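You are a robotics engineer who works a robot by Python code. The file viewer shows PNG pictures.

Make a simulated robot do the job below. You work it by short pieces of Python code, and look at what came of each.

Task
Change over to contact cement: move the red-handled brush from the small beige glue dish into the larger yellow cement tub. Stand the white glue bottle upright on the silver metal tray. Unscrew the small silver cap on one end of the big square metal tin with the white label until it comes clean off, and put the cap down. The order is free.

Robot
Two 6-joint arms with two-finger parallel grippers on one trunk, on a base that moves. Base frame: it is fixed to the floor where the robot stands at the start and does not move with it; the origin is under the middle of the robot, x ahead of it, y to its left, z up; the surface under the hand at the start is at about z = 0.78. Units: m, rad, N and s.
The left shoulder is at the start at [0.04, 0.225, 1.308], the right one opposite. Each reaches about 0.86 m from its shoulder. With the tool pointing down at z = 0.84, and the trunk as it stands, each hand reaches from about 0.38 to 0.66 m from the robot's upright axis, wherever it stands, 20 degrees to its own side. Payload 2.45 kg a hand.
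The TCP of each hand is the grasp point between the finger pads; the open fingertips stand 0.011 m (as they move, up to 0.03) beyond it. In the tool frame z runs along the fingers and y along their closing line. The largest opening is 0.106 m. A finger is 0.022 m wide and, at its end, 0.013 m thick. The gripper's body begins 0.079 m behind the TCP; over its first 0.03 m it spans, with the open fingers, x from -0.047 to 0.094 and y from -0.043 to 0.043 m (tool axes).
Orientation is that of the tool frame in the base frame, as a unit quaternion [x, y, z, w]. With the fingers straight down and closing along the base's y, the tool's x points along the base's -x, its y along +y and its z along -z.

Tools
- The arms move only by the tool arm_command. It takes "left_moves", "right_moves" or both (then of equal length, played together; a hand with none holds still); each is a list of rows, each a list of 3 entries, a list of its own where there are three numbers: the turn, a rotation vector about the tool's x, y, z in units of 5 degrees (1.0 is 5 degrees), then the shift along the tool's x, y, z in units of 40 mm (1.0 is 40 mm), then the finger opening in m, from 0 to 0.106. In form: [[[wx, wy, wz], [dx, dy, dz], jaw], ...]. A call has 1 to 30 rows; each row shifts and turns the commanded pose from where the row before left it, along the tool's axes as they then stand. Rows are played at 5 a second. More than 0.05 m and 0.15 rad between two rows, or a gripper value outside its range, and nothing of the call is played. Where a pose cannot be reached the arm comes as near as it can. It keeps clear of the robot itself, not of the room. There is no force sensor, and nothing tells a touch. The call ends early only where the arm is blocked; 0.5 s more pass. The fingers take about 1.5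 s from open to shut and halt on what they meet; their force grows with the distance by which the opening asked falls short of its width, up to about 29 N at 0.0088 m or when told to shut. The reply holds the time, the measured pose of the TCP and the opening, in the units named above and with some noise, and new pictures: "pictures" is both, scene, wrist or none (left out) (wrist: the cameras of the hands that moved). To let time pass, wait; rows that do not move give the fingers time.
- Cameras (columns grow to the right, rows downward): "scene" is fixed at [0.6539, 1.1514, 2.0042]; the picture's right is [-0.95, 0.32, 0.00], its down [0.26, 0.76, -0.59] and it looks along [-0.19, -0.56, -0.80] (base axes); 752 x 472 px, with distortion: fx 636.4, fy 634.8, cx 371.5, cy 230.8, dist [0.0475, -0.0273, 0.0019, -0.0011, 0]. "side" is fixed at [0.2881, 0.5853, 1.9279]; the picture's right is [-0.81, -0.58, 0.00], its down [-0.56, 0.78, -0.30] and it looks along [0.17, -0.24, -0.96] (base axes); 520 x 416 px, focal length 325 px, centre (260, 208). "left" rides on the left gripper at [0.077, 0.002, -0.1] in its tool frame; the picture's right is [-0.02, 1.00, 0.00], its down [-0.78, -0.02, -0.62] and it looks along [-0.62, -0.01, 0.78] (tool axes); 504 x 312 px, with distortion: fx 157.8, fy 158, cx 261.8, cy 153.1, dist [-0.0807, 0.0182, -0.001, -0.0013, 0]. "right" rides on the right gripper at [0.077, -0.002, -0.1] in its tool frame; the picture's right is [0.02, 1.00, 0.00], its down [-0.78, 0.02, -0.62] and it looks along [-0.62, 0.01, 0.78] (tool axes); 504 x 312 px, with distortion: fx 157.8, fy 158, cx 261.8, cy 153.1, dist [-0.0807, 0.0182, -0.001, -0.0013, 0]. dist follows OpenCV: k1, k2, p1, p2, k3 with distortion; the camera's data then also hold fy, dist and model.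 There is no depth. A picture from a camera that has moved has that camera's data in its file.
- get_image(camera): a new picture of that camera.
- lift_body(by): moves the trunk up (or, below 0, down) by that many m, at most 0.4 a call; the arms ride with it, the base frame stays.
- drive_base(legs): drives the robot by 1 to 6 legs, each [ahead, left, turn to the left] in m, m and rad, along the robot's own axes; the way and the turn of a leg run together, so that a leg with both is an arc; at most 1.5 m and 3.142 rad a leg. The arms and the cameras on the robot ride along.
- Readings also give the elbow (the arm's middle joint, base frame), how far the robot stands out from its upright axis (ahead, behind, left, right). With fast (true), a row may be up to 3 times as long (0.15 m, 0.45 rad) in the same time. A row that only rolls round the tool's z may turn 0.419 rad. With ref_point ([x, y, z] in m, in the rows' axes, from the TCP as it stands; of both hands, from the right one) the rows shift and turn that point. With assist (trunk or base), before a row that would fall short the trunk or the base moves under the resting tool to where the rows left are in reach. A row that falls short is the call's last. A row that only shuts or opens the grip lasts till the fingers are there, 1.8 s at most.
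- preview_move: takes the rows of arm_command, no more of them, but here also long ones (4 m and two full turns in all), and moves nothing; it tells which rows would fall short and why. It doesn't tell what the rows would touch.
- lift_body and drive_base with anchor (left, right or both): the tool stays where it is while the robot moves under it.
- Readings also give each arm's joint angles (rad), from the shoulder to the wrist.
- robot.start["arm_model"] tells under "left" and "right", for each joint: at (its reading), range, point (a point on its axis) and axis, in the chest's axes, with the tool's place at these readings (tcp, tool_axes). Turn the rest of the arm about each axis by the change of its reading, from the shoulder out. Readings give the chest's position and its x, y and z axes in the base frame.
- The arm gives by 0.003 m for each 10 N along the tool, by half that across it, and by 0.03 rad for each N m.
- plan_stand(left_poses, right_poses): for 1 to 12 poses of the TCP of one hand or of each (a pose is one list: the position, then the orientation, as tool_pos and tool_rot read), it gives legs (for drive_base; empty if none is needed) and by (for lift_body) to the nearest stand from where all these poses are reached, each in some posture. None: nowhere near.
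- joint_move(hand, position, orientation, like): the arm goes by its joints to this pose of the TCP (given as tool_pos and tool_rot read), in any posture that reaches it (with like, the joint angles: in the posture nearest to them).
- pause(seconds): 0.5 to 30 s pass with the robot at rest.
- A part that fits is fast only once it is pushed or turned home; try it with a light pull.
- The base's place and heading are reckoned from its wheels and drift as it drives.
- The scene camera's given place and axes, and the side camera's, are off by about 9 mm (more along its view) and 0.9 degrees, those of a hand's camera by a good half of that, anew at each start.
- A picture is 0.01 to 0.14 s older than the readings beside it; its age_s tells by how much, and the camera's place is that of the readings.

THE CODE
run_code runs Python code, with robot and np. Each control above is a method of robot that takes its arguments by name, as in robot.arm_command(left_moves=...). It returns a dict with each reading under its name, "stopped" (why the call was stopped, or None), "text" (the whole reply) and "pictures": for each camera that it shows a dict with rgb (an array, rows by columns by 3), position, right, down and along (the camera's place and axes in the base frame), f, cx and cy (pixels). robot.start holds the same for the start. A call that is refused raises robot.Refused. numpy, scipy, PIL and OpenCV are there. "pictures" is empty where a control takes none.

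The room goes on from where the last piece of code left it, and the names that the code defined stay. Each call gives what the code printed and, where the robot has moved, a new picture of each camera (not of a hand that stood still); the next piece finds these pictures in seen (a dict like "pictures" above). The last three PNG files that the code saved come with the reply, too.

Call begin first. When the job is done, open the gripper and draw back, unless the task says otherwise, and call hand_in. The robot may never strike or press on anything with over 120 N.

Request:
begin()

```text
The code runs in /workdir/runs/start0.
time_s: 0.0
left_tool_pos: [0.4038, 0.4677, 1.1745]
left_tool_rot: [0.001, 1.0, 0.0, -0.001]
left_gripper_width: 0.1062
left_joint angles: [2.96, 1.025, 0.0, 1.796, -1.073, -1.279, 0.201]
left_elbow: [0.0991, 0.5039, 1.4674]
right_tool_pos: [0.5122, -0.2243, 1.1253]
right_tool_rot: [0.0, 1.0, -0.001, 0.0]
right_gripper_width: 0.106
right_joint angles: [2.466, 0.0, 0.0, 1.674, 0.0, -0.791, 0.0]
right_elbow: [0.2656, -0.2235, 1.542]
trunk travel left (down, up): [-0.42, 0.085]
robot x, y, heading: [0.0019, -0.0024, -0.002]
stands out: [0.559, 0.329, 0.575, 0.389]
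chest position: [0.0002, 0.0001, 1.3095]
chest axes: [[1.0, 0.0, 0.0001], [0.0, 1.0, -0.0001], [-0.0001, 0.0001, 1.0]]
at 0 s; pictures: scene, right, left, side
```

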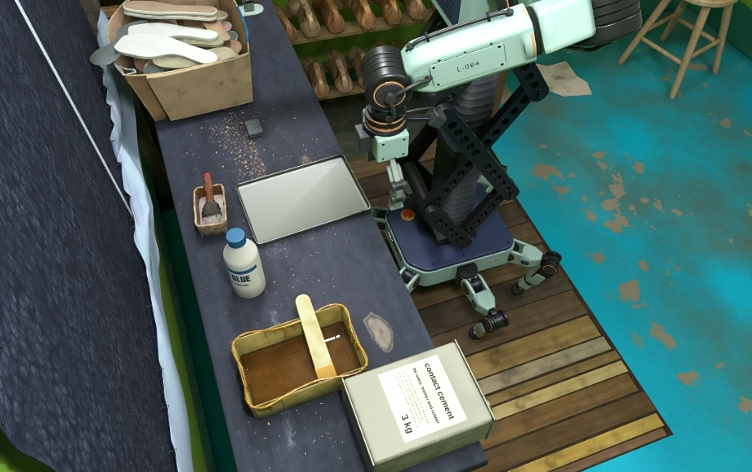

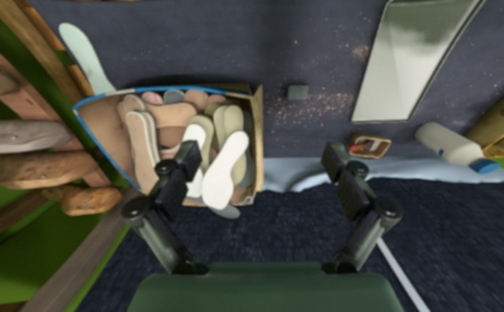

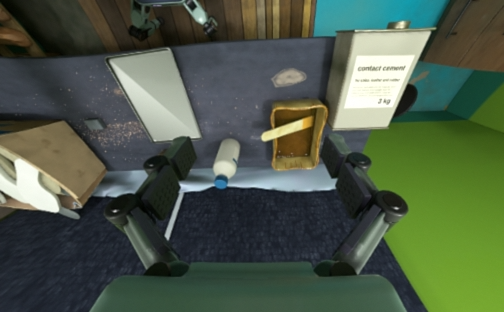

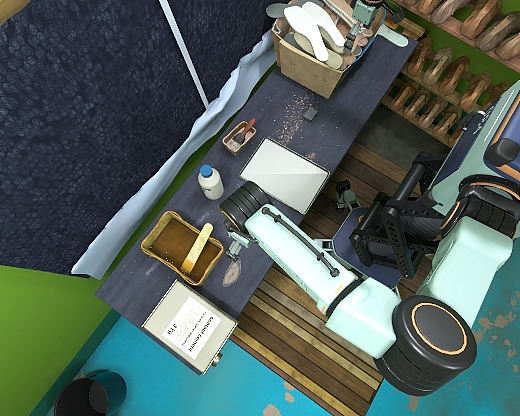

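```python
import json, cv2
from PIL import Image
s=robot.start
print(s.keys())
for k,v in s.items():
    if k not in('pictures','text'): print(k,v)
for k,p in s['pictures'].items():
    print(k,{a:(b if a!='rgb' else b.shape) for a,b in p.items()})
def up(p,name,box=None,f=3):
    im=p['rgb'] if isinstance(p,dict) else p
    if box: im=im[box[1]:box[3],box[0]:box[2]]
    im=cv2.resize(np.ascontiguousarray(im),None,fx=f,fy=f,interpolation=cv2.INTER_CUBIC)
    Image.fromarray(im).save(name)
P=s['pictures']
up(P['scene'],'a.png',(150,130,530,472),3)
up(P['side'],'b.png',(90,90,350,390),4)
up(P['left'],'c.png',None,3)
```

```text
dict_keys(['stopped', 'text', 'time_s', 'left_tool_pos', 'left_tool_rot', 'left_gripper_width', 'left_joint angles', 'left_elbow', 'right_tool_pos', 'right_tool_rot', 'right_gripper_width', 'right_joint angles', 'right_elbow', 'trunk travel left (down, up)', 'robot x, y, heading', 'stands out', 'chest position', 'chest axes', 'pictures', 'arm_model'])
stopped None
time_s 0.0
left_tool_pos [0.4038, 0.4677, 1.1745]
left_tool_rot [0.001, 1.0, 0.0, -0.001]
left_gripper_width 0.1062
left_joint angles [2.96, 1.025, 0.0, 1.796, -1.073, -1.279, 0.201]
left_elbow [0.0991, 0.5039, 1.4674]
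right_tool_pos [0.5122, -0.2243, 1.1253]
right_tool_rot [0.0, 1.0, -0.001, 0.0]
right_gripper_width 0.106
right_joint angles [2.466, 0.0, 0.0, 1.674, 0.0, -0.791, 0.0]
right_elbow [0.2656, -0.2235, 1.542]
trunk travel left (down, up) [-0.42, 0.085]
robot x, y, heading [0.0019, -0.0024, -0.002]
stands out [0.559, 0.329, 0.575, 0.389]
chest position [0.0002, 0.0001, 1.3095]
chest axes [[1.0, 0.0, 0.0001], [0.0, 1.0, -0.0001], [-0.0001, 0.0001, 1.0]]
arm_model {'left': {'at': [2.96008, 1.02468, 0.0, 1.79542, -1.07268, -1.2788, 0.20019], 'range': [[-1.15192, 2.96706], [-0.40143, 2.56563], [0.0, 0.0], [0.03491, 2.51327], [-2.86234, 2.86234], [-2.00713, 2.00713], [-3.00197, 3.00197]], 'point': [[0.0401, 0.1549, 0.0], [0.0401, 0.2249, 0.0], [0.0492, 0.3083, 0.0498], [0.1001, 0.5027, 0.1607], [0.2039, 0.5086, 0.1452], [0.4047, 0.4678, 0.0831], [0.4046, 0.4678, 0.0281]], 'axis': [[0.0, -1.0, -0.0001], [-0.9835, 0.0, 0.1806], [0.0, 0.0, 0.0], [-0.1544, 0.5194, -0.8404], [-0.9379, 0.1904, 0.2899], [-0.1991, -0.98, -0.0006], [0.002, -0.001, 1.0]], 'slides': [False, False, False, False, False, False, False], 'tcp': [0.4043, 0.468, -0.1339], 'tool_axes': [[-1.0, 0.0002, 0.002], [0.0002, 1.0, 0.001], [-0.002, 0.001, -1.0]]}, 'right': {'at': [2.46598, 0.0, 0.0, 1.67447, -0.00017, -0.79133, 0.00017], 'range': [[-1.15192, 2.96706], [-0.40143, 2.56563], [0.0, 0.0], [0.03491, 2.51327], [-2.86234, 2.86234], [-2.00713, 2.00713], [-3.00197, 3.00197]], 'point': [[0.0401, -0.1551, 0.0], [0.0401, -0.2251, 0.0], [0.1011, -0.2251, 0.0761], [0.2668, -0.2251, 0.2349], [0.3596, -0.2251, 0.1854], [0.5119, -0.2251, 0.0349], [0.5119, -0.2251, -0.0201]], 'axis': [[0.0, -1.0, -0.0001], [0.7803, 0.0, -0.6255], [0.0, 0.0, 0.0], [0.0, 1.0, 0.0], [0.7113, 0.0, -0.7029], [0.0001, -1.0, 0.0001], [0.0001, -0.0001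, -1.0]], 'slides': [False, False, False, False, False, False, False], 'tcp': [0.5119, -0.2251, -0.1821], 'tool_axes': [[-1.0, 0.0001, -0.0001], [0.0001, 1.0, -0.0001], [0.0001, -0.0001, -1.0]]}}
scene {'position': array([0.6539, 1.1514, 2.0042]), 'right': array([-0.9479,  0.3185,  0.    ]), 'down': array([ 0.2563,  0.7627, -0.5937]), 'along': array([-0.1891, -0.5628, -0.8047]), 'f': 636.4, 'cx': 371.5, 'cy': 230.8, 'fy': 634.8, 'dist': array([ 0.0475, -0.0273,  0.0019, -0.0011,  0.    ]), 'model': 'radial', 'age_s': 0.109, 'rgb': (472, 752, 3)}
right {'position': array([ 0.4333, -0.2254,  1.2268]), 'right': array([-2.070e-02,  9.998e-01,  9.000e-04]), 'down': array([0.7829, 0.0157, 0.6219]), 'along': array([ 0.6218,  0.0136, -0.7831]), 'f': 157.8, 'cx': 261.8, 'cy': 153.1, 'fy': 158.0, 'dist': array([-0.0807,  0.0182, -0.001 , -0.0013,  0.    ]), 'model': 'radial', 'age_s': 0.032, 'rgb': (312, 504, 3)}
left {'position': array([0.3268, 0.4684, 1.2747]), 'right': array([0.0218, 0.9998, 0.0014]), 'down': array([ 0.7835, -0.0179,  0.6211]), 'along': array([ 0.621 , -0.0124, -0.7837]), 'f': 157.8, 'cx': 261.8, 'cy': 153.1, 'fy': 158.0, 'dist': array([-0.0807,  0.0182, -0.001 , -0.0013,  0.    ]), 'model': 'radial', 'age_s': 0.047, 'rgb': (312, 504, 3)}
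side {'position': array([0.2881, 0.5853, 1.9279]), 'right': array([-0.8124, -0.5831,  0.    ]), 'down': array([-0.5571,  0.7761, -0.2955]), 'along': array([ 0.1723, -0.2401, -0.9553]), 'f': 325.0, 'cx': 260.0, 'cy': 208.0, 'age_s': 0.078, 'rgb': (416, 520, 3)}
at 0 s; pictures: a.png, b.png, c.png
```

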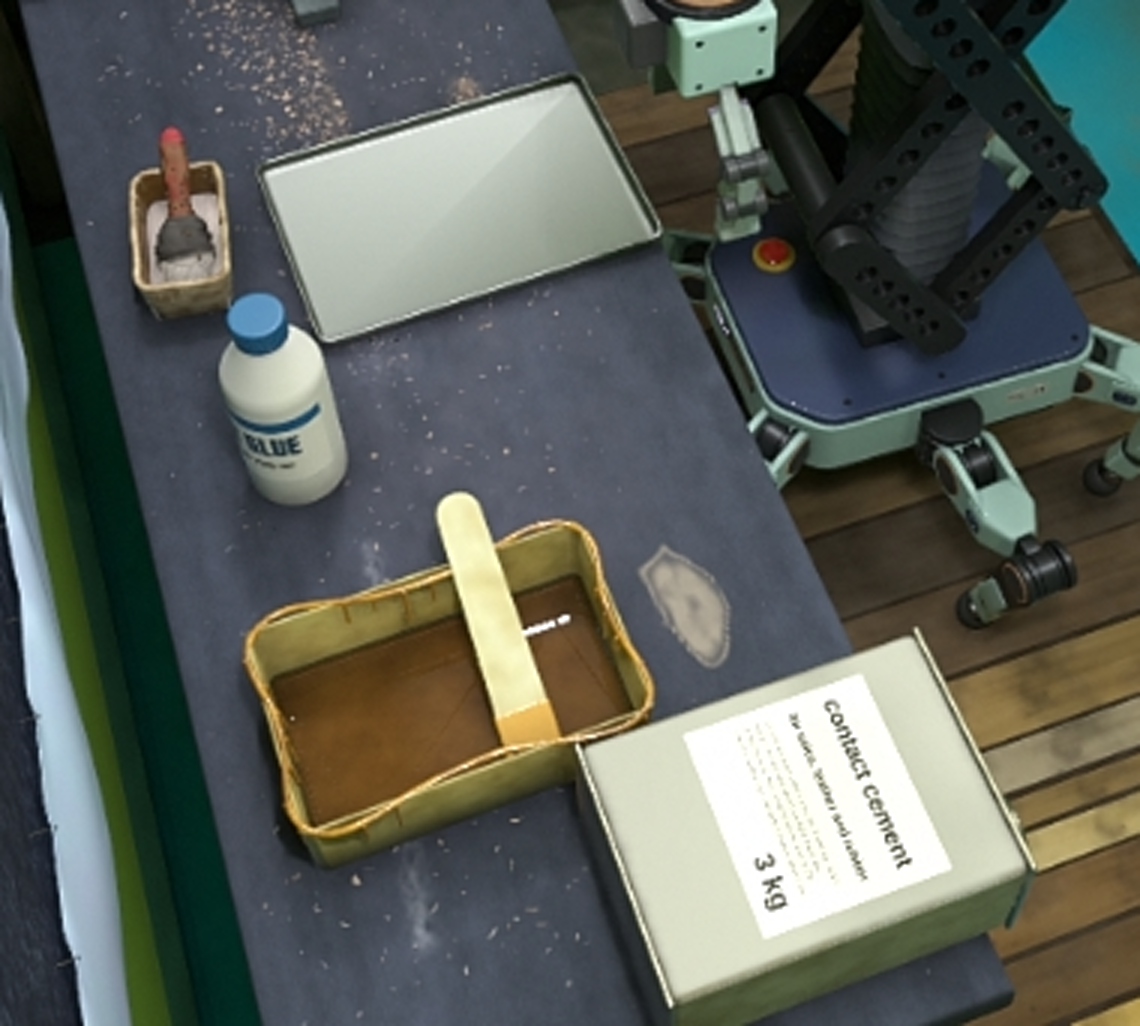

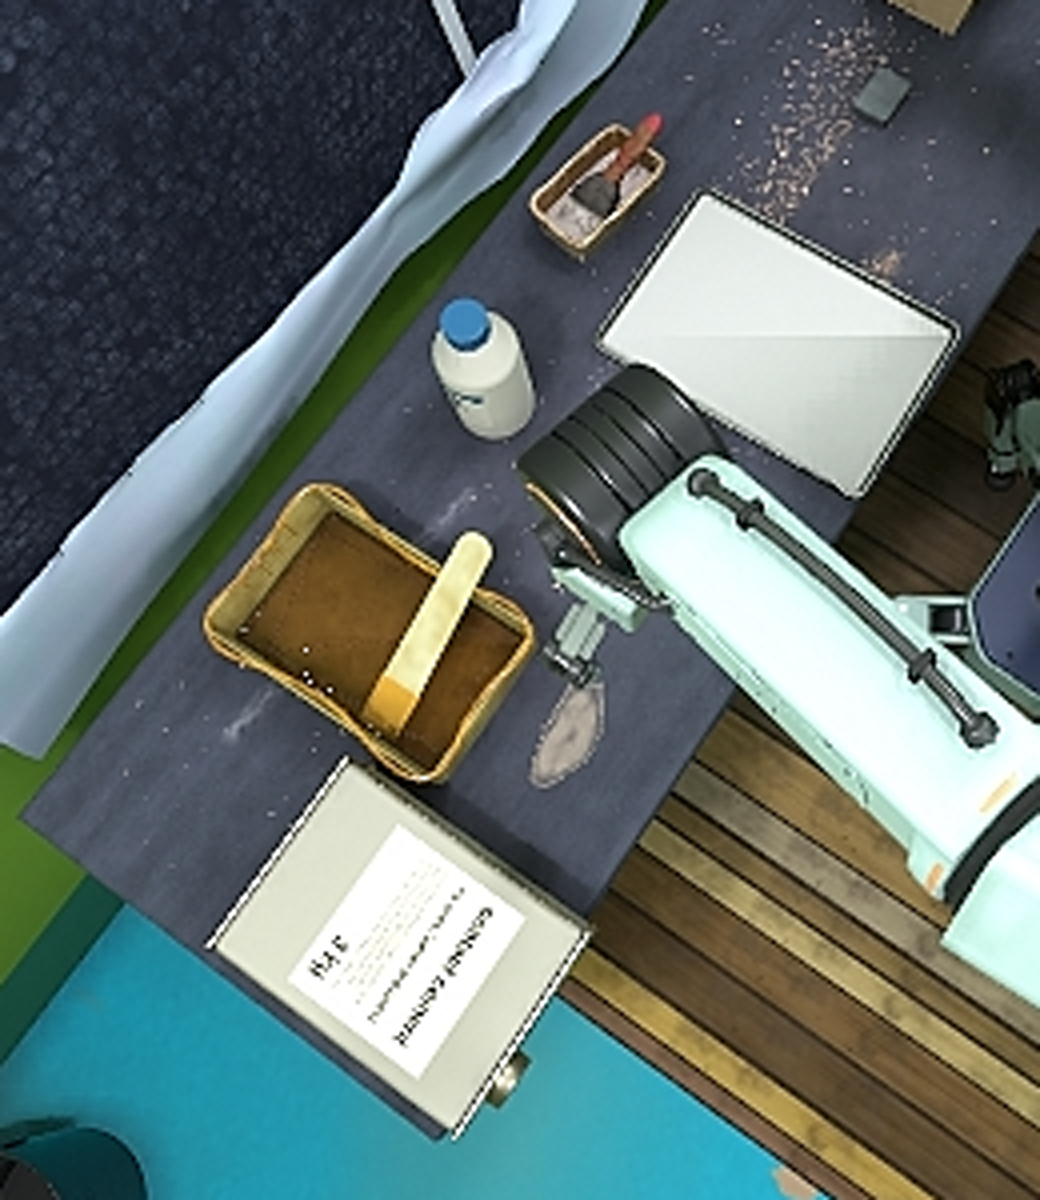

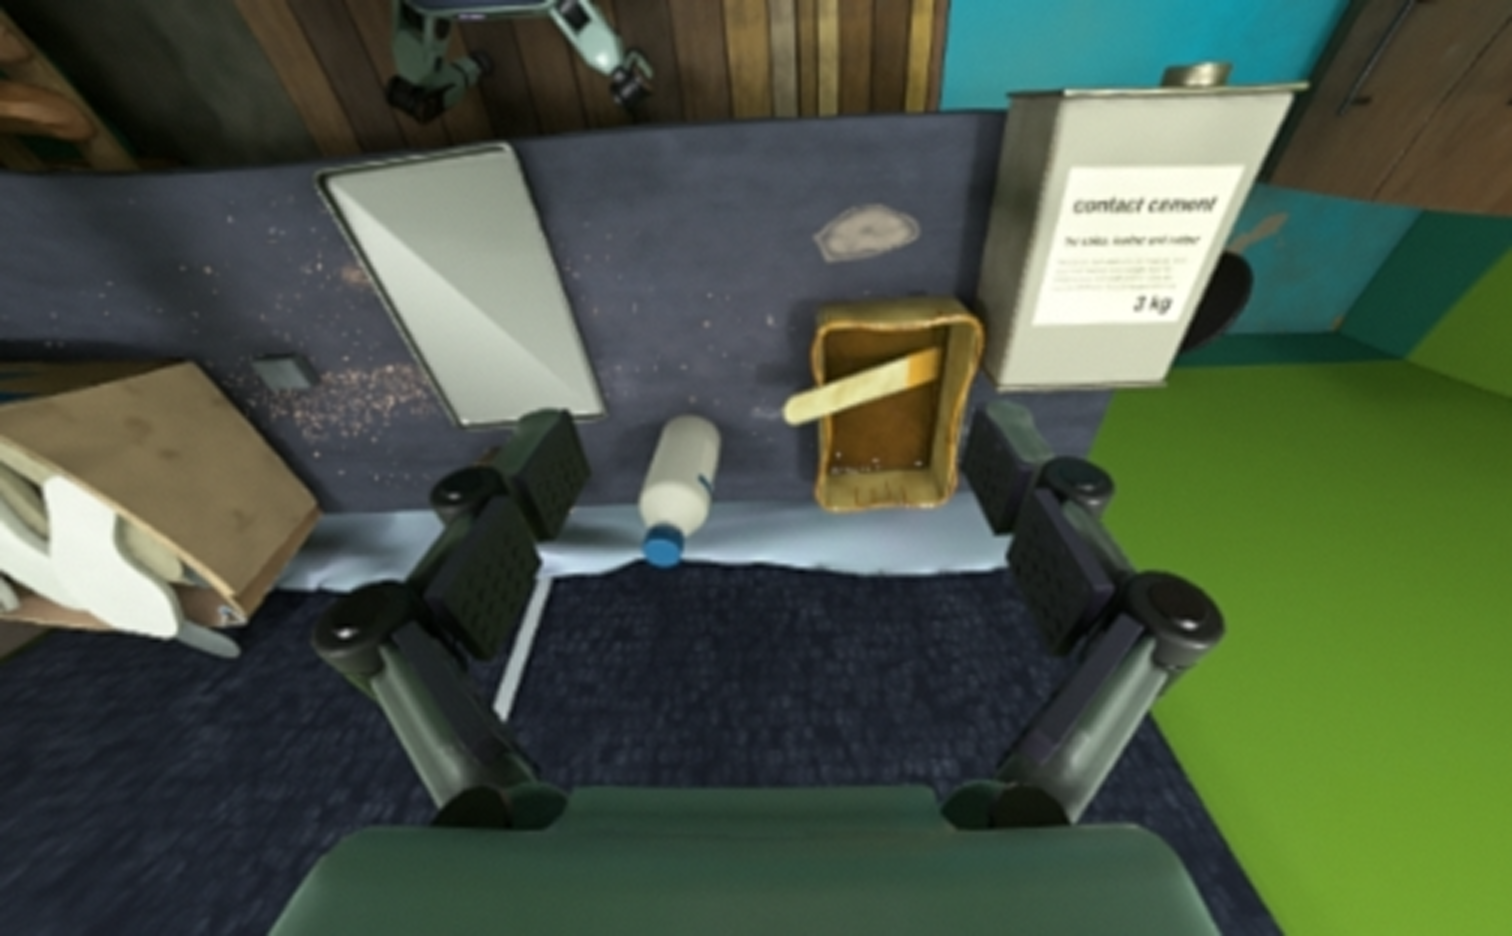

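```python
from scipy.spatial.transform import Rotation as Rot
def Kd(p):
    K=np.array([[p['f'],0,p['cx']],[0,p.get('fy',p['f']),p['cy']],[0,0,1.]])
    return K,np.array(p.get('dist',np.zeros(5)),float)
def Rc(p):
    R=np.array([p['right'],p['down'],p['along']],float).T
    u,_,vt=np.linalg.svd(R); return u@vt
def ray(p,uv):
    K,d=Kd(p)
    xy=cv2.undistortPointsIter(np.array([[uv]],float),K,d,None,None,(cv2.TERM_CRITERIA_COUNT|cv2.TERM_CRITERIA_EPS,100,1e-9))[0,0]
    v=Rc(p)@np.array([xy[0],xy[1],1.]); return np.array(p['position'],float),v/np.linalg.norm(v)
def onz(p,uv,z):
    o,v=ray(p,uv); return o+v*(z-o[2])/v[2]
def onp(p,uv,ax,val):
    o,v=ray(p,uv); return o+v*(val-o[ax])/v[ax]
def proj(p,X):
    K,d=Kd(p); X=np.atleast_2d(np.array(X,float))
    Xc=(X-np.array(p['position']))@Rc(p)
    return cv2.projectPoints(Xc,np.zeros(3),np.zeros(3),K,d)[0][:,0]
def tri(*obs):
    A=np.zeros((3,3));b=np.zeros(3);rs=[]
    for p,uv in obs:
        o,v=ray(p,uv);M=np.eye(3)-np.outer(v,v);A+=M;b+=M@o;rs.append((o,M))
    X=np.linalg.solve(A,b)
    return X,[round(float(np.linalg.norm(M@(X-o))),4) for o,M in rs]
np.set_printoptions(precision=4,suppress=True,linewidth=160)
S0,D0,L0,R0=P['scene'],P['side'],P['left'],P['right']
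sc=lambda x,y:(150+(x+.5)/3-.5,130+(y+.5)/3-.5)
sd=lambda x,y:(90+(x+.5)/4-.5,90+(y+.5)/4-.5)
lf=lambda x,y:((x+.5)/3-.5,(y+.5)/3-.5)
pts={'bottle cap':((256,313),(463,319),(663,549)),
'brush tip':((172,133),(655,120),None),
'tray c1':((260,168),(706,192),(463,427)),
'tray c2':((327,343),(599,341),(604,415)),
'tray c3':((662,234),(857,496),(511,143)),
'tray c4':((577,73),(960,330),(316,177)),
'tin top1':((580,745),(347,759),(1000,388)),
'tin top2':((916,631),(591,932),(1060,92)),
'tin top3':((1035,868),(456,1138),(1305,86)),
'tin top4':((671,1005),(210,946),(1166,383)),
'stick tip':((456,494),(478,534),(785,412)),
'tub1':((250,635),(318,487),(820,507)),
'tub2':((580,524),(533,625),(820,320)),
'tub3':((652,705),(432,781),(980,320)),
'tub4':((310,835),(208,630),(950,503)),
'table corner':((1012,995),None,None),
}
for k,(a,b,c) in pts.items():
    obs=[(p,f(*q)) for p,f,q in((S0,sc,a),(D0,sd,b),(L0,lf,c)) if q]
    if len(obs)>1:
        print(k,*tri(*obs), tri(*obs[:2]))
    else: print(k,onz(*obs[0],0.78))
print('cap',tri((D0,sd(508,1079)),(L0,lf(1197,74))))
for q in[(20,820),(440,1140),(600,900),(1035,240),(520,255)]: print(q,onz(D0,sd(*q),0.78))
```

```text
bottle cap [0.6759 0.3426 0.9687] [0.0046, 0.0032, 0.0018] (array([0.6758, 0.3434, 0.9681]), [0.0039, 0.0039])
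brush tip [0.7068 0.0433 0.841 ] [0.0047, 0.0047] (array([0.7068, 0.0433, 0.841 ]), [0.0047, 0.0047])
tray c1 [0.6443 0.0522 0.7882] [0.0058, 0.0029, 0.0043] (array([0.6452, 0.0447, 0.7741]), [0.0026, 0.0026])
tray c2 [0.6337 0.2403 0.784 ] [0.0089, 0.0039, 0.0054] (array([0.6338, 0.2366, 0.7721]), [0.0057, 0.0057])
tray c3 [0.3485 0.221  0.7771] [0.0046, 0.0034, 0.0018] (array([0.3484, 0.2217, 0.7766]), [0.0039, 0.0039])
tray c4 [0.362  0.0287 0.7841] [0.006, 0.0019, 0.0044] (array([0.3603, 0.0238, 0.7735]), [0.0033, 0.0033])
tin top1 [0.5525 0.6701 0.8811] [0.0044, 0.0027, 0.0021] (array([0.5518, 0.6699, 0.8778]), [0.0034, 0.0034])
tin top2 [0.3198 0.6616 0.8707] [0.0032, 0.0023, 0.002] (array([0.3185, 0.6609, 0.868 ]), [0.0024, 0.0024])
tin top3 [0.3153 0.8317 0.8781] [0.0023, 0.0018, 0.0021] (array([0.3139, 0.8314, 0.8751]), [0.0015, 0.0015])
tin top4 [0.5481 0.8377 0.8816] [0.0034, 0.0028, 0.0019] (array([0.5476, 0.8375, 0.8765]), [0.0026, 0.0026])
stick tip [0.5809 0.4645 0.8747] [0.0068, 0.0046, 0.0027] (array([0.5802, 0.4663, 0.876 ]), [0.0056, 0.0056])
tub1 [0.734  0.5072 0.8465] [0.0065, 0.0016, 0.0077] (array([0.7334, 0.5082, 0.839 ]), [0.0022, 0.0022])
tub2 [0.5022 0.4971 0.841 ] [0.0052, 0.0063, 0.0012] (array([0.5027, 0.4976, 0.8431]), [0.0057, 0.0057])
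tub3 [0.4956 0.6465 0.8511] [0.0029, 0.0032, 0.0028] (array([0.4946, 0.6448, 0.8431]), [0.0016, 0.0016])
tub4 [0.7234 0.6604 0.857 ] [0.0052, 0.0044, 0.0043] (array([0.7245, 0.6586, 0.8442]), [0.0026, 0.0026])
table corner [0.3321 0.874  0.78  ]
cap (array([0.309 , 0.7851, 0.8317]), [0.0004, 0.0004])
(20, 820) [0.7734 0.8778 0.78  ]
(440, 1140) [0.3271 0.8613 0.78  ]
(600, 900) [0.3322 0.641  0.78  ]
(1035, 240) [ 0.3536 -0.0992  0.78  ]
(520, 255) [0.7531 0.2075 0.78  ]
at 0 s; pictures: none, as the robot has not moved
```

```python
from scipy.optimize import least_squares
AM=s['arm_model']
def fk(hand,q):
    m=AM[hand];R=np.eye(3);t=np.zeros(3);pts=[]
    for i in range(7):
        a=np.array(m['axis'][i]);p=np.array(m['point'][i])
        pts.append(R@p+t)
        if np.linalg.norm(a)<.5: continue
        Ri=Rot.from_rotvec(a/np.linalg.norm(a)*(q[i]-m['at'][i])).as_matrix()
        t=t+R@(p-Ri@p);R=R@Ri
    T=Rot.from_matrix(np.array(m['tool_axes']).T).as_matrix()
    return R@np.array(m['tcp'])+t,R@T,np.array(pts)
IDX=[0,1,3,4,5,6]
def ik(hand,pos,Rm,q0,chest,yaw=0):
    Rz=Rot.from_euler('z',yaw).as_matrix()
    pc=Rz.T@(np.array(pos)-np.array(chest));Rcm=Rz.T@Rm
    rg=np.array(AM[hand]['range'])[IDX]
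    def full(x):
        q=np.zeros(7);q[IDX]=x;return q
    def f(x):
        p,R,_=fk(hand,full(x));return np.r_[p-pc,0.3*Rot.from_matrix(R@Rcm.T).as_rotvec()]
    r=least_squares(f,np.clip(np.array(q0)[IDX],rg[:,0]+1e-4,rg[:,1]-1e-4),bounds=(rg[:,0],rg[:,1]))
    return full(r.x),float(np.linalg.norm(r.fun))
def ikall(hand,pos,Rm,chest,yaw=0,n=12):
    rg=np.array(AM[hand]['range']);rs=np.random.RandomState(0);out=[]
    for i in range(n):
        q,e=ik(hand,pos,Rm,rs.uniform(rg[:,0],rg[:,1]),chest,yaw)
        if e<1e-3 and not any(np.abs(q-o).max()<.05 for o in out): out.append(q)
    return out
def toolR(z,y):
    z=np.array(z,float);z/=np.linalg.norm(z);y=np.array(y,float);y-=z*(y@z);y/=np.linalg.norm(y)
    return np.array([np.cross(y,z),y,z]).T
def aim(yaw,pitch,roll=0):
    # yaw: heading of the fingers (deg), pitch: deg below the horizon, roll about the fingers; roll 0 = camera under/behind
    y,p=np.radians([yaw,pitch])
    R=toolR([np.cos(y)*np.cos(p),np.sin(y)*np.cos(p),-np.sin(p)],[-np.sin(y),np.cos(y),0])
    return R@Rot.from_euler('z',roll,degrees=True).as_matrix()
ST=dict(s)
def upd(r):
    for k,v in r.items():
        if k not in('pictures',): ST[k]=v
    return r
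def pose(h): return np.array(ST[h+'_tool_pos']),Rot.from_quat(ST[h+'_tool_rot']).as_matrix()
JAW={'left':.106,'right':.106}
def rows_to(p0,R0_,p1,R1,jaw,step=.03,rstep=.12,nmin=1):
    rv=Rot.from_matrix(R0_.T@R1).as_rotvec();d=np.array(p1)-p0
    n=int(max(nmin,np.ceil(np.linalg.norm(d)/step),np.ceil(np.linalg.norm(rv)/rstep)))
    rows=[];R=R0_.copy()
    for i in range(n):
        rows.append([list(np.degrees(rv/n)/5),list(R.T@(d/n)/.04),float(jaw)])
        R=R@Rot.from_rotvec(rv/n).as_matrix()
    return rows
def show(h):
    p,R=pose(h);print(h,'pos',p,'z',R[:,2],'y',R[:,1],'w',ST[h+'_gripper_width'],'q',ST[h+'_joint angles'],'stop',ST['stopped'])
def goto(h,p1=None,R1=None,jaw=None,step=.03,rstep=.12,pics='none',**kw):
    p0,R0_=pose(h)
    if p1 is None:p1=p0
    if R1 is None:R1=R0_
    if jaw is not None:JAW[h]=jaw
    rows=rows_to(p0,R0_,p1,R1,JAW[h],step,rstep)
    for i in range(0,len(rows),30):
        r=upd(robot.arm_command(**{h+'_moves':rows[i:i+30]},pictures=pics,**kw))
        if r['stopped']: print('STOPPED',r['text']);break
    p,R=pose(h);print('err',p-np.array(p1),np.degrees(Rot.from_matrix(R@R1.T).as_rotvec()));show(h)
    return r
def prev(h,*poses):
    p0,R0_=pose(h);rows=[]
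    for p1,R1 in poses:
        rows+=rows_to(p0,R0_,p1,R1,JAW[h],.08,.3);p0,R0_=np.array(p1),R1
    print(robot.preview_move(**{h+'_moves':rows})['text'])
def grip(h,j):
    JAW[h]=j;r=upd(robot.arm_command(**{h+'_moves':[[[0,0,0],[0,0,0],j]]},pictures='none'));show(h);return r
def img(c):
    return robot.get_image(camera=c)['pictures'][c]
print(aim(0,90), fk('left',s['left_joint angles'])[2])
ch=np.array(s['chest position'])
for dz in(0,-.1,-.2):
  for pit in (90,70,50,30):
    print(dz,pit,'brush',ikall('left',[.705,.07,.83],aim(-10,pit),ch+[0,0,dz],n=5))
up(S0,'a.png',None,2);up(D0,'b.png',None,2.5);up(R0,'c.png',None,3)
```

```text
[[-1.  0.  0.]
 [ 0.  1.  0.]
 [-0.  0. -1.]] [[0.0401 0.1549 0.    ]
 [0.0401 0.2249 0.    ]
 [0.0492 0.3083 0.0498]
 [0.1001 0.5028 0.1606]
 [0.2039 0.5086 0.1451]
 [0.4047 0.4677 0.0829]
 [0.4045 0.4677 0.0279]]
0 90 brush []
0 70 brush []
0 50 brush [array([ 1.3513, -0.2209,  0.    ,  0.6291,  1.9896,  0.069 , -1.9896])]
0 30 brush [array([ 1.2826, -0.2132,  0.    ,  0.737 ,  0.1172,  0.5005, -0.14  ])]
-0.1 90 brush []
-0.1 70 brush [array([ 1.5509, -0.2345,  0.    ,  0.5315, -0.0398, -0.6715,  0.0859])]
-0.1 50 brush [array([ 1.7183, -0.2607,  0.    ,  1.0517,  0.6253,  0.0419, -0.5365])]
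-0.1 30 brush [array([ 1.6552, -0.2627,  0.    ,  1.1855,  0.1178,  0.5808, -0.0359])]
-0.2 90 brush []
-0.2 70 brush [array([ 1.8474, -0.2535,  0.    ,  0.7972,  0.0636, -0.6942,  0.04  ])]
-0.2 50 brush [array([ 1.9913, -0.2923,  0.    ,  1.2445, -2.4351,  0.047 ,  2.5829])]
-0.2 30 brush [array([ 1.9518, -0.3103,  0.    ,  1.4241,  0.0829,  0.5281,  0.0843])]
at 0 s; pictures: a.png, b.png, c.png
```

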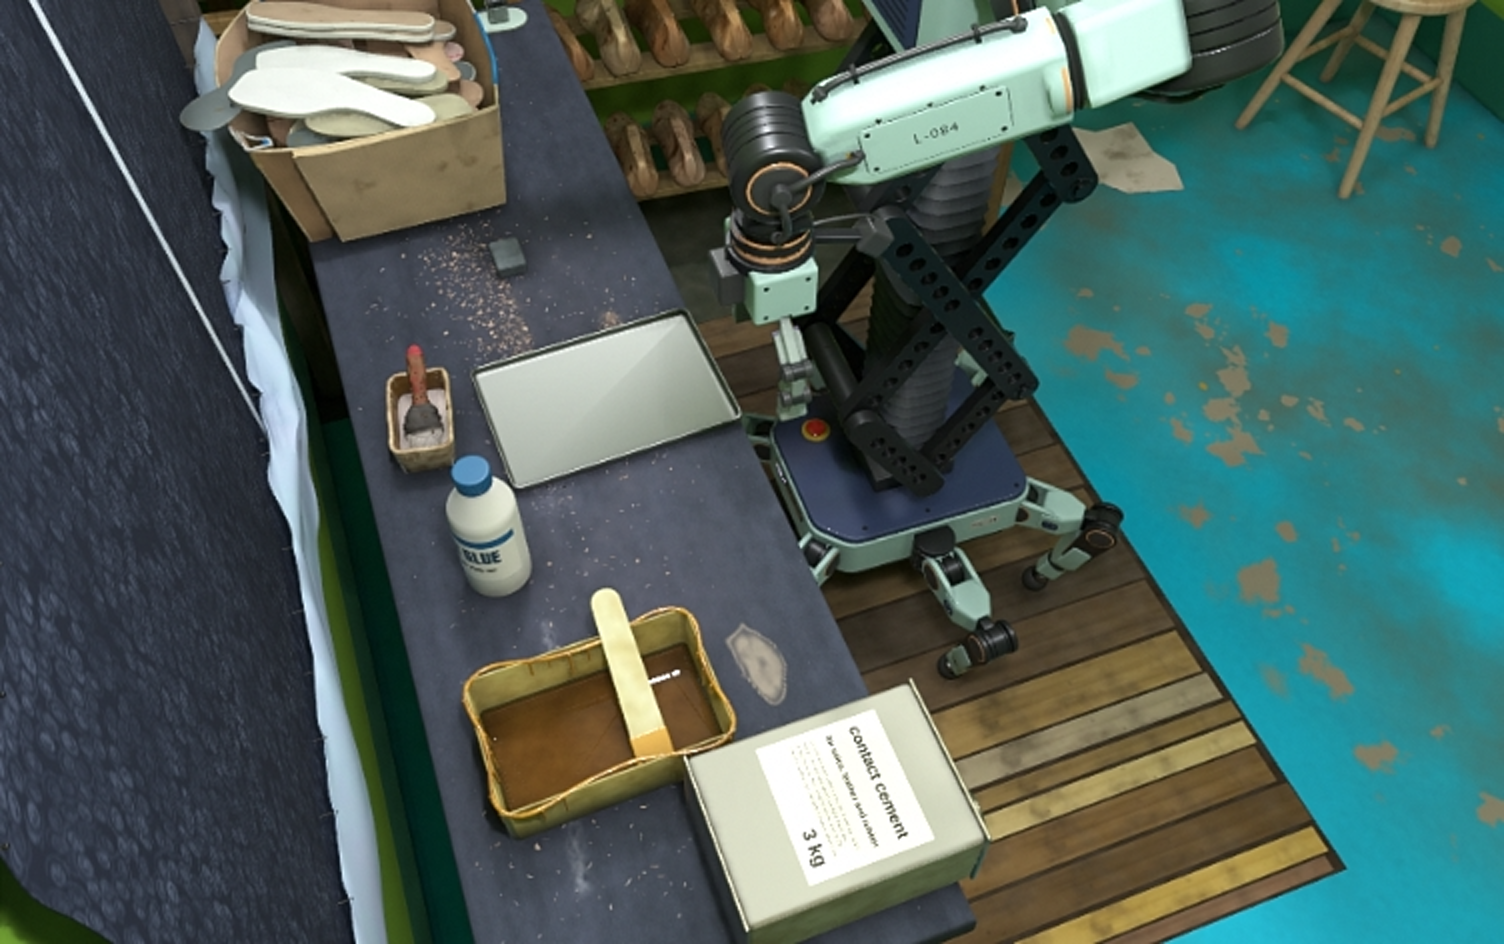

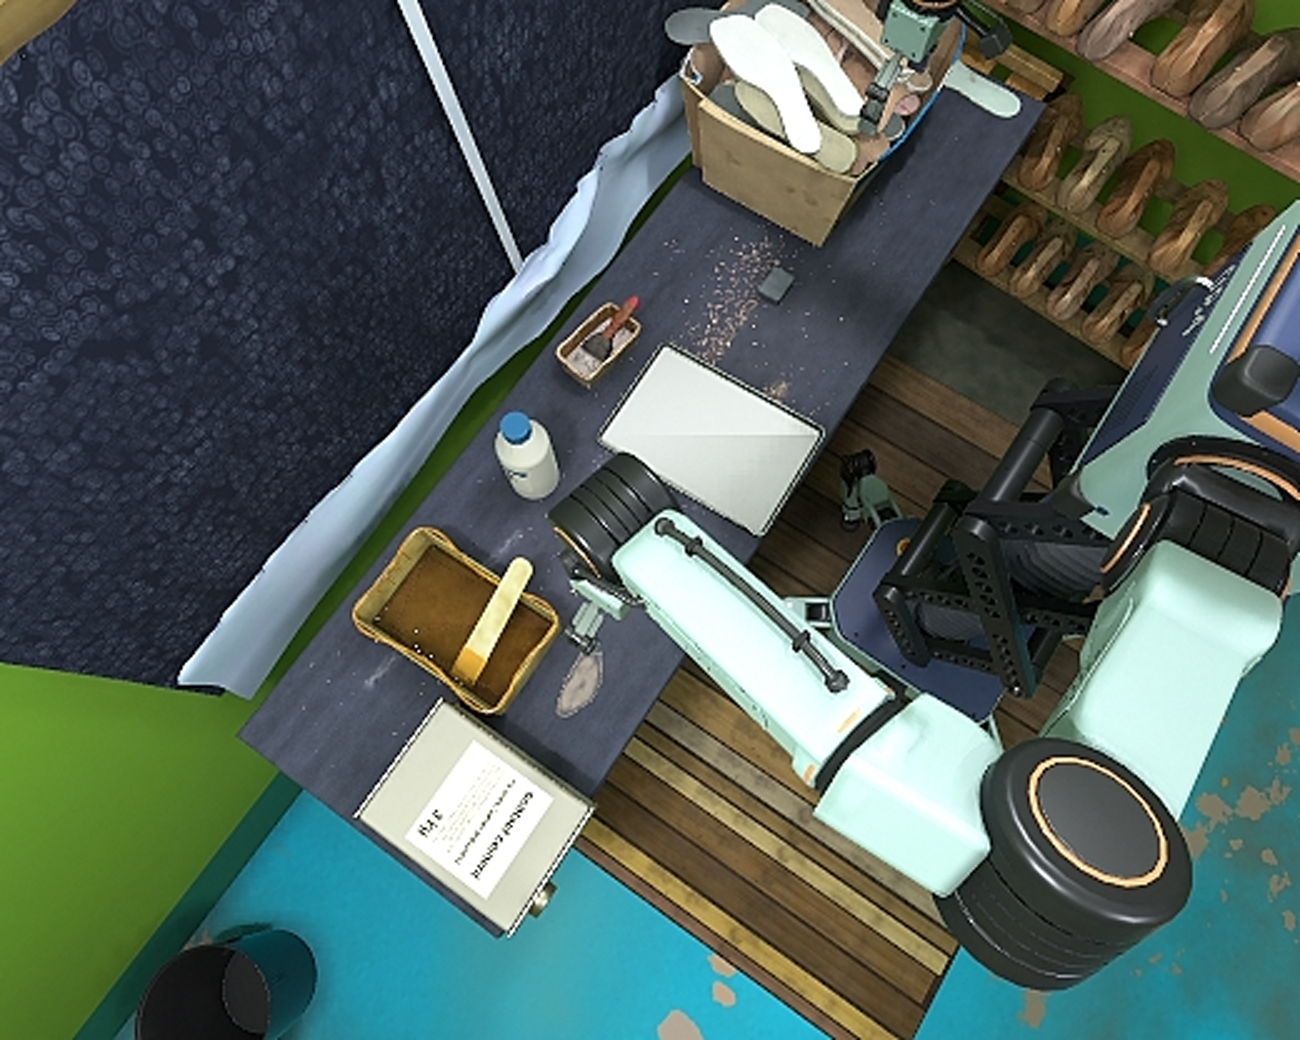

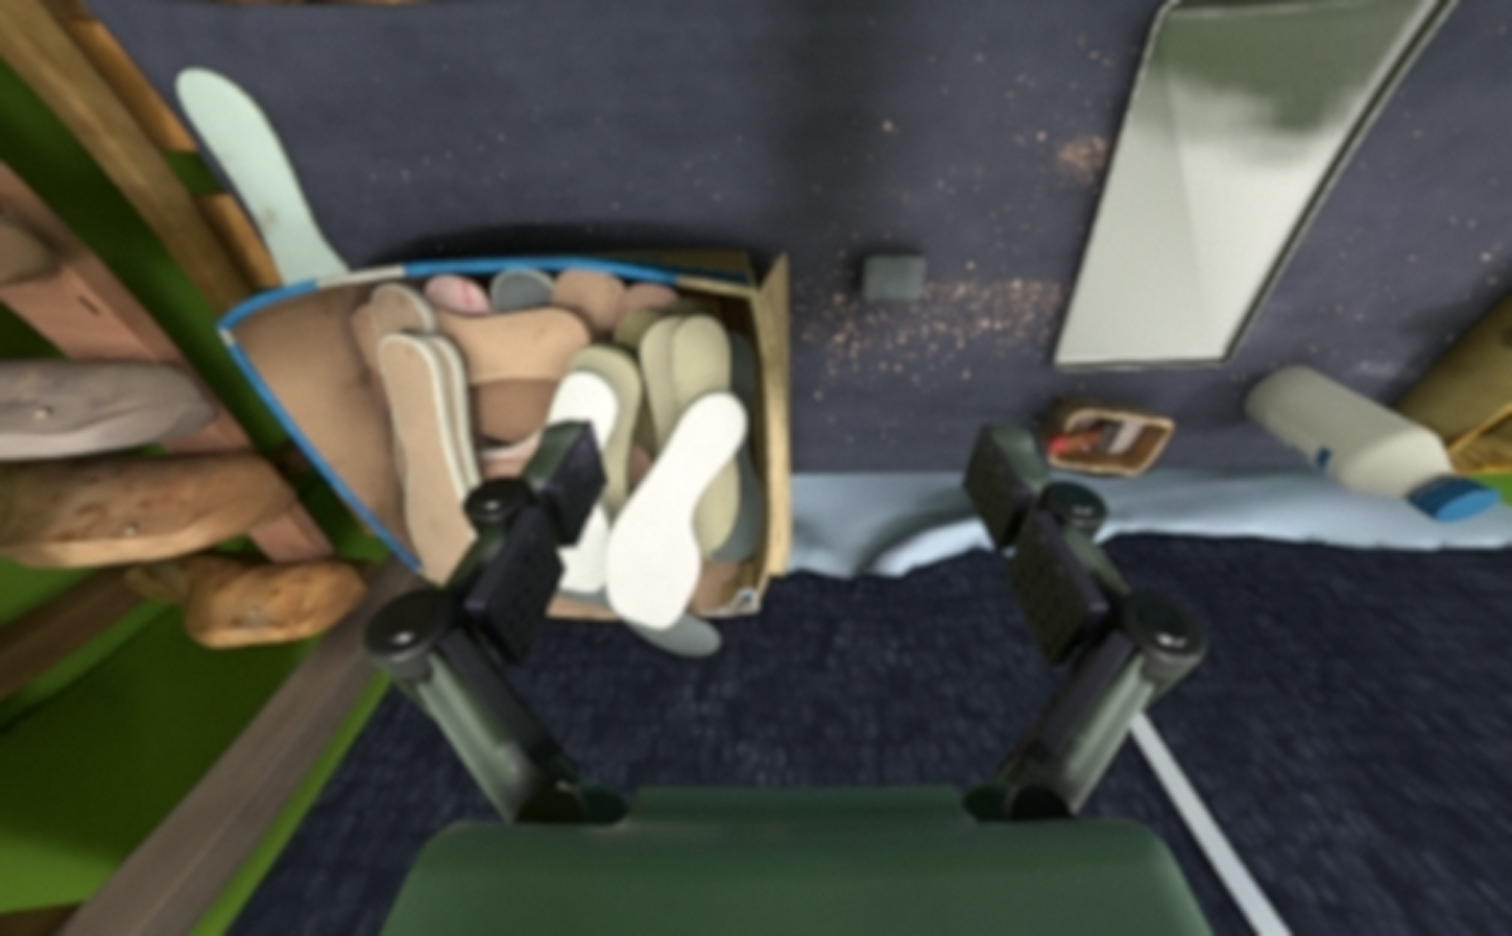

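```python
s2=lambda x,y:((x+.5)/2-.5,(y+.5)/2-.5)
d2=lambda x,y:((x+.5)/2.5-.5,(y+.5)/2.5-.5)
print('low bar',tri((S0,s2(868,425)),(D0,d2(895,595))))
print('up bar',tri((S0,s2(897,228)),(D0,d2(975,530))))
print('rear',tri((S0,s2(1025,385)),(D0,d2(1020,685))))
print('estop',tri((S0,s2(816,428)),(D0,d2(905,547))))
print('box bottom',tri((S0,s2(505,205)),(D0,d2(820,246))))
print('box top',tri((S0,s2(497,110)),(D0,d2(856,178))))
print('insole',tri((S0,s2(432,118)),(D0,d2(810,150))))
print('insole',tri((S0,s2(232,92)),(D0,d2(715,20))))
print('block',tri((S0,s2(507,253)),(D0,d2(777,283))))
print('curtain',tri((S0,s2(262,418)),(D0,d2(517,270))))
for q in[(180,680),(240,695),(450,390)]: print(onp(D0,d2(*q),0,.85))
for q in[(1345,868),(1030,400)]: print('floor',onz(S0,s2(*q),0))
print('stool',onz(S0,s2(1345,195),0),onz(S0,s2(1240,127),0),onz(S0,s2(1432,147),0))
for q in[(945,105),(1270,185),(1410,210),(1340,10),(1340,330),(1410,358)]: print('cabinet',onz(L0,lf(*q),0))
print('bin',onz(D0,d2(270,965),0))
for dz in(-.05,-.1,-.15):
  for bx in (.06,.1):
    print(dz,bx,'brush',ikall('left',[.705,.06,.85],aim(0,90,90),ch+[bx,0,dz],n=5),'tub',ikall('left',[.67,.52,.87],aim(0,90,90),ch+[bx,0,dz],n=5))
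```

```text
low bar (array([0.1044, 0.0868, 0.4964]), [0.0058, 0.0058])
up bar (array([0.1126, 0.1021, 0.915 ]), [0.0107, 0.0107])
rear (array([-0.1485,  0.1003,  0.5077]), [0.0042, 0.0042])
estop (array([ 0.1119, -0.0902,  0.2778]), [0.0068, 0.0068])
box bottom (array([ 0.5424, -0.2532,  0.7711]), [0.0058, 0.0058])
box top (array([ 0.5275, -0.2754,  0.9177]), [0.0084, 0.0084])
insole (array([ 0.6109, -0.277 ,  0.9222]), [0.0059, 0.0059])
insole (array([ 0.8469, -0.3643,  0.9582]), [0.0078, 0.0078])
block (array([ 0.5606, -0.148 ,  0.7794]), [0.0048, 0.0048])
curtain (array([0.8869, 0.1047, 0.8461]), [0.0005, 0.0005])
[0.85   0.8483 0.8613]
[0.85   0.8534 0.693 ]
[0.85   0.317  0.8254]
floor [-0.4597  0.8005  0.    ]
floor [-0.4177 -0.2143  0.    ]
stool [-1.3693 -0.5359  0.    ] [-1.2726 -0.8241  0.    ] [-1.6581 -0.6138  0.    ]
cabinet [0.3383 0.8241 0.    ]
cabinet [0.4887 1.6807 0.    ]
cabinet [0.5497 2.089  0.    ]
cabinet [0.1809 1.6211 0.    ]
cabinet [0.8724 2.1507 0.    ]
cabinet [0.9699 2.4554 0.    ]
bin [0.7169 1.375  0.    ]
-0.05 0.06 brush [] tub []
-0.05 0.1 brush [array([ 1.6171, -0.2888,  0.    ,  0.7331,  0.0172, -0.882 , -1.2932])] tub [array([ 1.5806,  0.5096,  0.    ,  0.5809, -0.0055, -0.9984, -2.0774])]
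-0.1 0.06 brush [array([ 1.4396, -0.2608,  0.    ,  0.1967, -0.0355, -1.2473, -1.3009])] tub []
-0.1 0.1 brush [array([ 1.7714, -0.3044,  0.    ,  0.8735,  0.077 , -0.8901, -1.3207])] tub [array([ 1.7594,  0.5355,  0.    ,  0.738 , -0.1139, -0.9984, -2.0366])]
-0.15 0.06 brush [array([ 1.6874, -0.2727,  0.    ,  0.5261,  0.0343, -1.157 , -1.3137])] tub []
-0.15 0.1 brush [array([ 1.9009, -0.3162,  0.    ,  0.959 ,  0.1261, -0.9303, -1.3463])] tub [array([ 1.901 ,  0.5534,  0.    ,  0.8224, -0.1987, -1.0407, -1.9983])]
at 0 s; pictures: none, as the robot has not moved
```

```python
goto('right',[.46,-.27,1.2],aim(0,90))
r=upd(robot.drive_base(legs=[[.10,0,0]]));print(r['text'])
```

```text
err [-0.0005 -0.0025  0.0023] [ 0.     -0.1146  0.    ]
right pos [ 0.4595 -0.2725  1.2023] z [ 0.002  0.    -1.   ] y [0. 1. 0.] w 0.106 q [2.733, 0.173, 0.0, 1.836, -0.201, -0.901, 0.056] stop None
time_s: 4.5
left_tool_pos: [0.5065, 0.4677, 1.1749]
left_tool_rot: [0.001, 1.0, 0.001, -0.001]
left_gripper_width: 0.1062
left_joint angles: [2.96, 1.025, 0.0, 1.796, -1.073, -1.278, 0.201]
left_elbow: [0.2018, 0.5038, 1.4715]
right_tool_pos: [0.5643, -0.271, 1.201]
right_tool_rot: [0.0, 1.0, -0.001, 0.0]
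right_gripper_width: 0.106
right_joint angles: [2.733, 0.173, 0.0, 1.833, -0.201, -0.904, 0.056]
right_elbow: [0.2953, -0.279, 1.5904]
trunk travel left (down, up): [-0.42, 0.085]
robot x, y, heading: [0.0998, 0.0008, 0.0]
stands out: [0.509, 0.33, 0.575, 0.389]
chest position: [0.1027, -0.001, 1.3075]
chest axes: [[1.0, 0.0005, -0.001], [-0.0005, 1.0, 0.0002], [0.001, -0.0002, 1.0]]
at 4 s; pictures: scene, right, left, side
```

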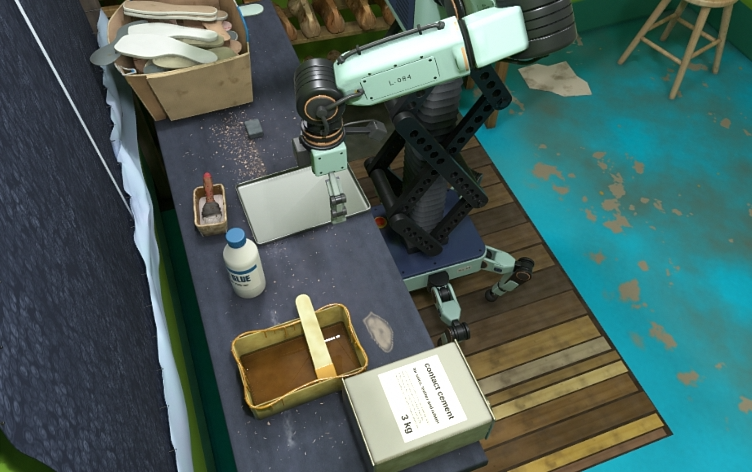

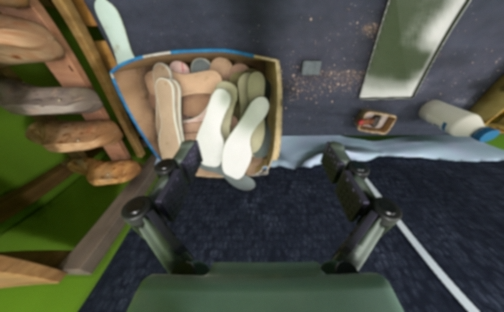

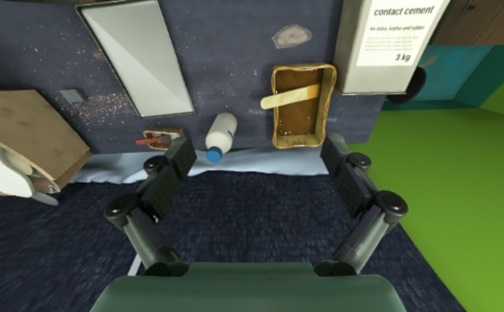

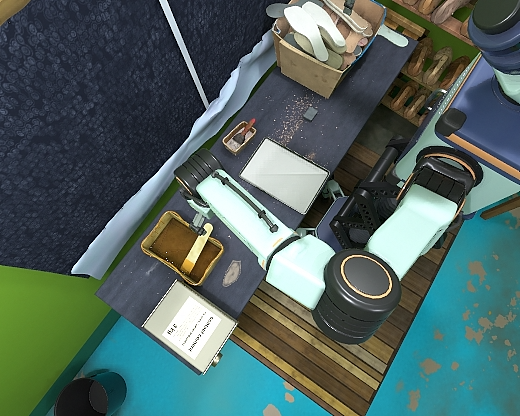

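```python
V={}
V['L1']=seen['left']
r=upd(robot.lift_body(by=-.10));show('left');show('right');print(ST['chest position'],ST['stands out'])
goto('left',[.62,.56,1.03],aim(0,90))
V['tubA']=img('left')
up(V['tubA'],'a.png',None,3)
```

```text
left pos [0.5054 0.4683 1.0754] z [ 0.002  0.004 -1.   ] y [-0.     1.     0.004] w 0.1062 q [2.964, 1.023, 0.0, 1.796, -1.072, -1.281, 0.201] stop None
right pos [ 0.5624 -0.2721  1.1025] z [ 0.004  0.    -1.   ] y [0. 1. 0.] w 0.106 q [2.737, 0.171, 0.0, 1.833, -0.201, -0.908, 0.056] stop None
[0.1017, -0.0007, 1.2075] [0.506, 0.331, 0.574, 0.389]
err [ 0.0003  0.0008 -0.0033] [0.     0.1146 0.    ]
left pos [0.6203 0.5608 1.0267] z [-0.002  0.    -1.   ] y [0. 1. 0.] w 0.1062 q [2.281, 0.716, 0.0, 1.031, -0.485, -1.162, -0.375] stop None
at 9 s; pictures: scene, right, left, side, a.png
```

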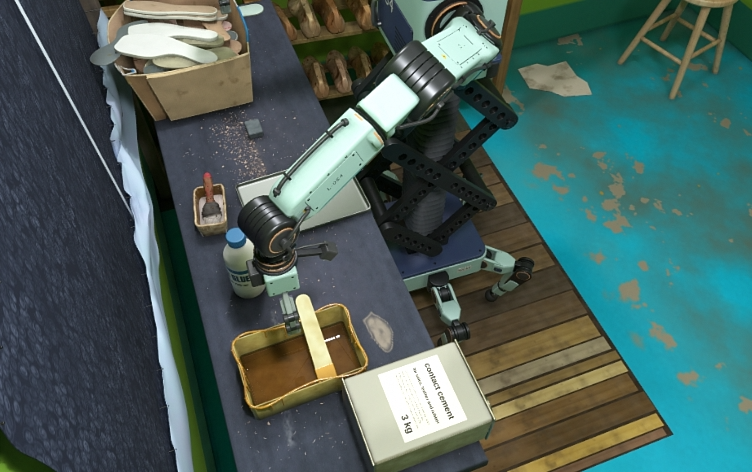

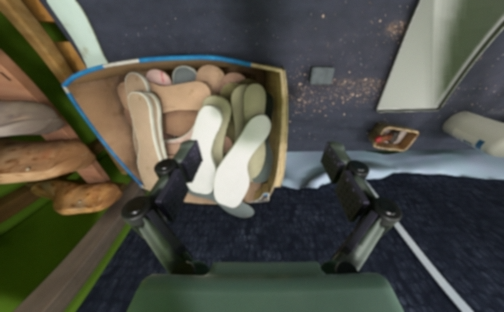

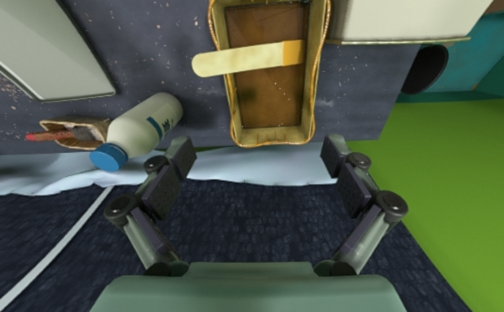

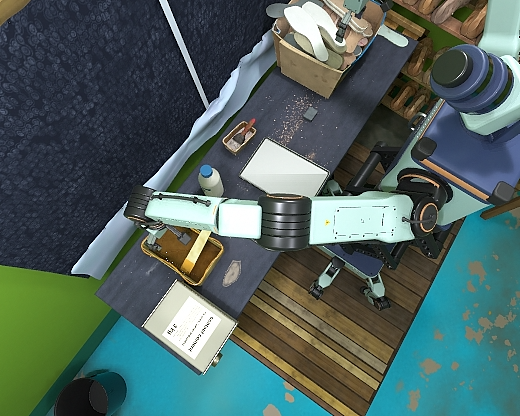

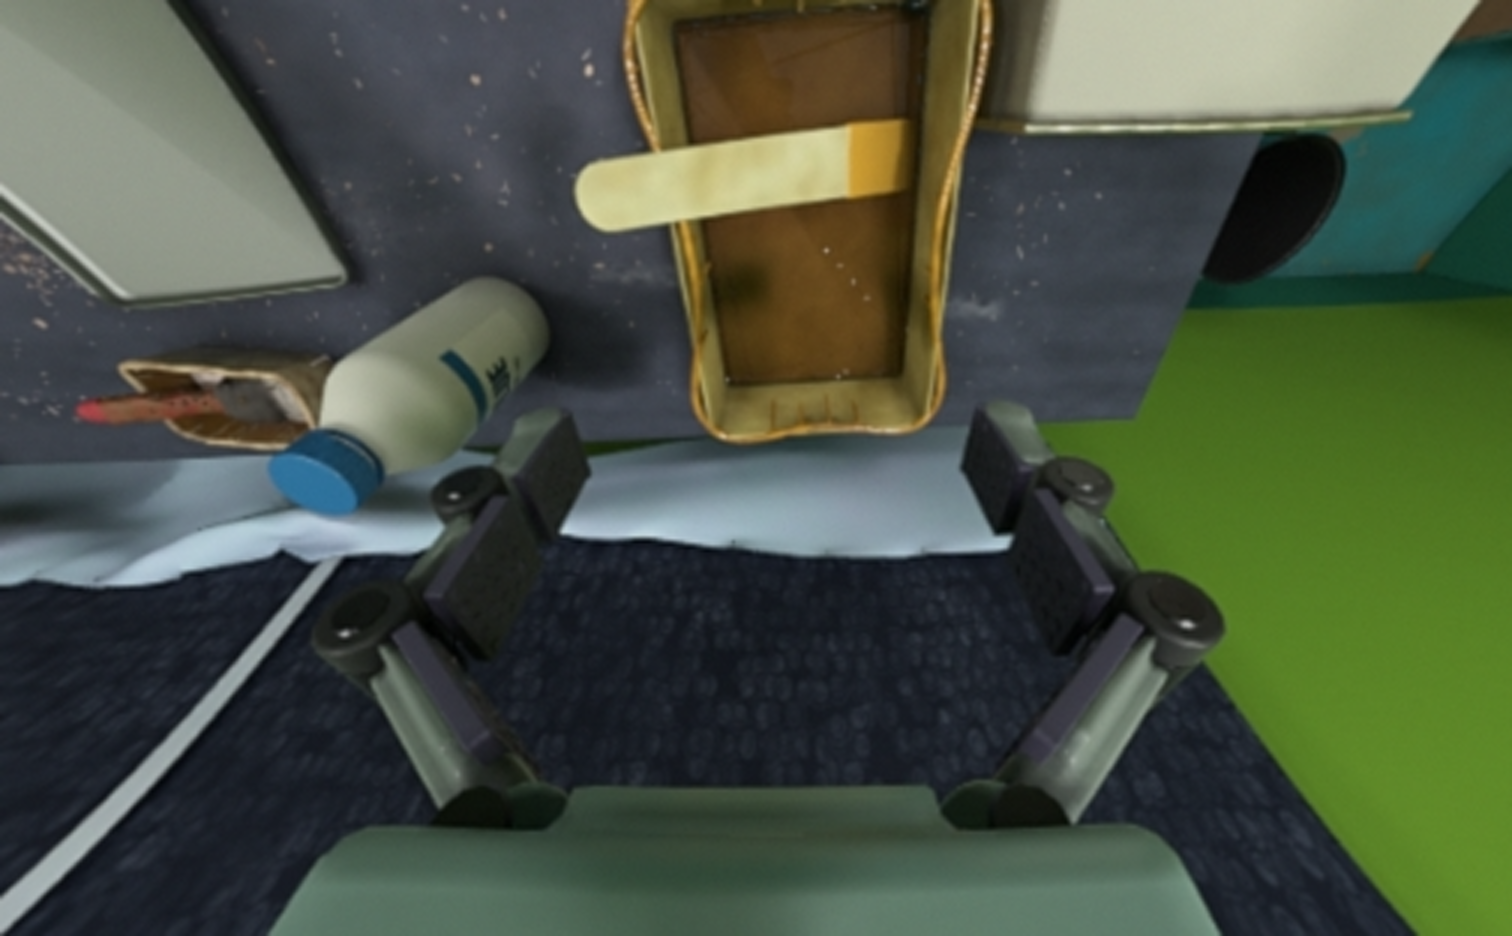

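```python
goto('left',[.57,.40,1.05],aim(0,90))
V['botA']=img('left')
goto('left',[.60,.12,1.0],aim(0,90))
V['brA']=img('left')
ims=[V['brA']['rgb']]
for j in(.07,.04,.0):
    grip('left',j);V['j%d'%(j*1000)]=img('left');ims.append(V['j%d'%(j*1000)]['rgb'])
grip('left',.06)
c=[i[60:270,110:410] for i in ims]
up(np.vstack([np.hstack(c[:2]),np.hstack(c[2:])]),'a.png',None,3)
up(V['botA'],'b.png',None,3)
```

```text
err [ 0.0007 -0.0008  0.003 ] [-0.1146  0.      0.1146]
left pos [0.5707 0.3992 1.053 ] z [ 0.    -0.002 -1.   ] y [-0.002  1.    -0.002] w 0.1062 q [2.639, 0.59, 0.0, 1.7, -0.634, -0.963, 0.087] stop None
err [-0.0034  0.0269  0.0021] [-0.      0.1146  0.1146]
left pos [0.5966 0.1469 1.0021] z [-0.002 -0.    -1.   ] y [-0.002  1.     0.   ] w 0.1062 q [2.461, -0.264, 0.0, 1.726, 0.304, -0.742, -0.059] stop None
left pos [0.5968 0.145  1.0037] z [-0.002 -0.002 -1.   ] y [-0.002  1.    -0.002] w 0.07 q [2.461, -0.262, 0.0, 1.724, 0.305, -0.744, -0.059] stop None
left pos [0.5966 0.1454 1.0036] z [-0.002 -0.002 -1.   ] y [-0.002  1.    -0.002] w 0.0399 q [2.461, -0.262, 0.0, 1.726, 0.304, -0.744, -0.059] stop None
left pos [0.5966 0.1455 1.0037] z [-0.002 -0.002 -1.   ] y [-0.002  1.    -0.002] w 0.0 q [2.463, -0.262, 0.0, 1.726, 0.304, -0.744, -0.059] stop None
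left pos [0.5966 0.1455 1.0037] z [-0.002 -0.002 -1.   ] y [-0.002  1.    -0.002] w 0.0603 q [2.463, -0.262, 0.0, 1.726, 0.304, -0.744, -0.059] stop None
at 18 s; pictures: scene, left, side, a.png, b.png
```

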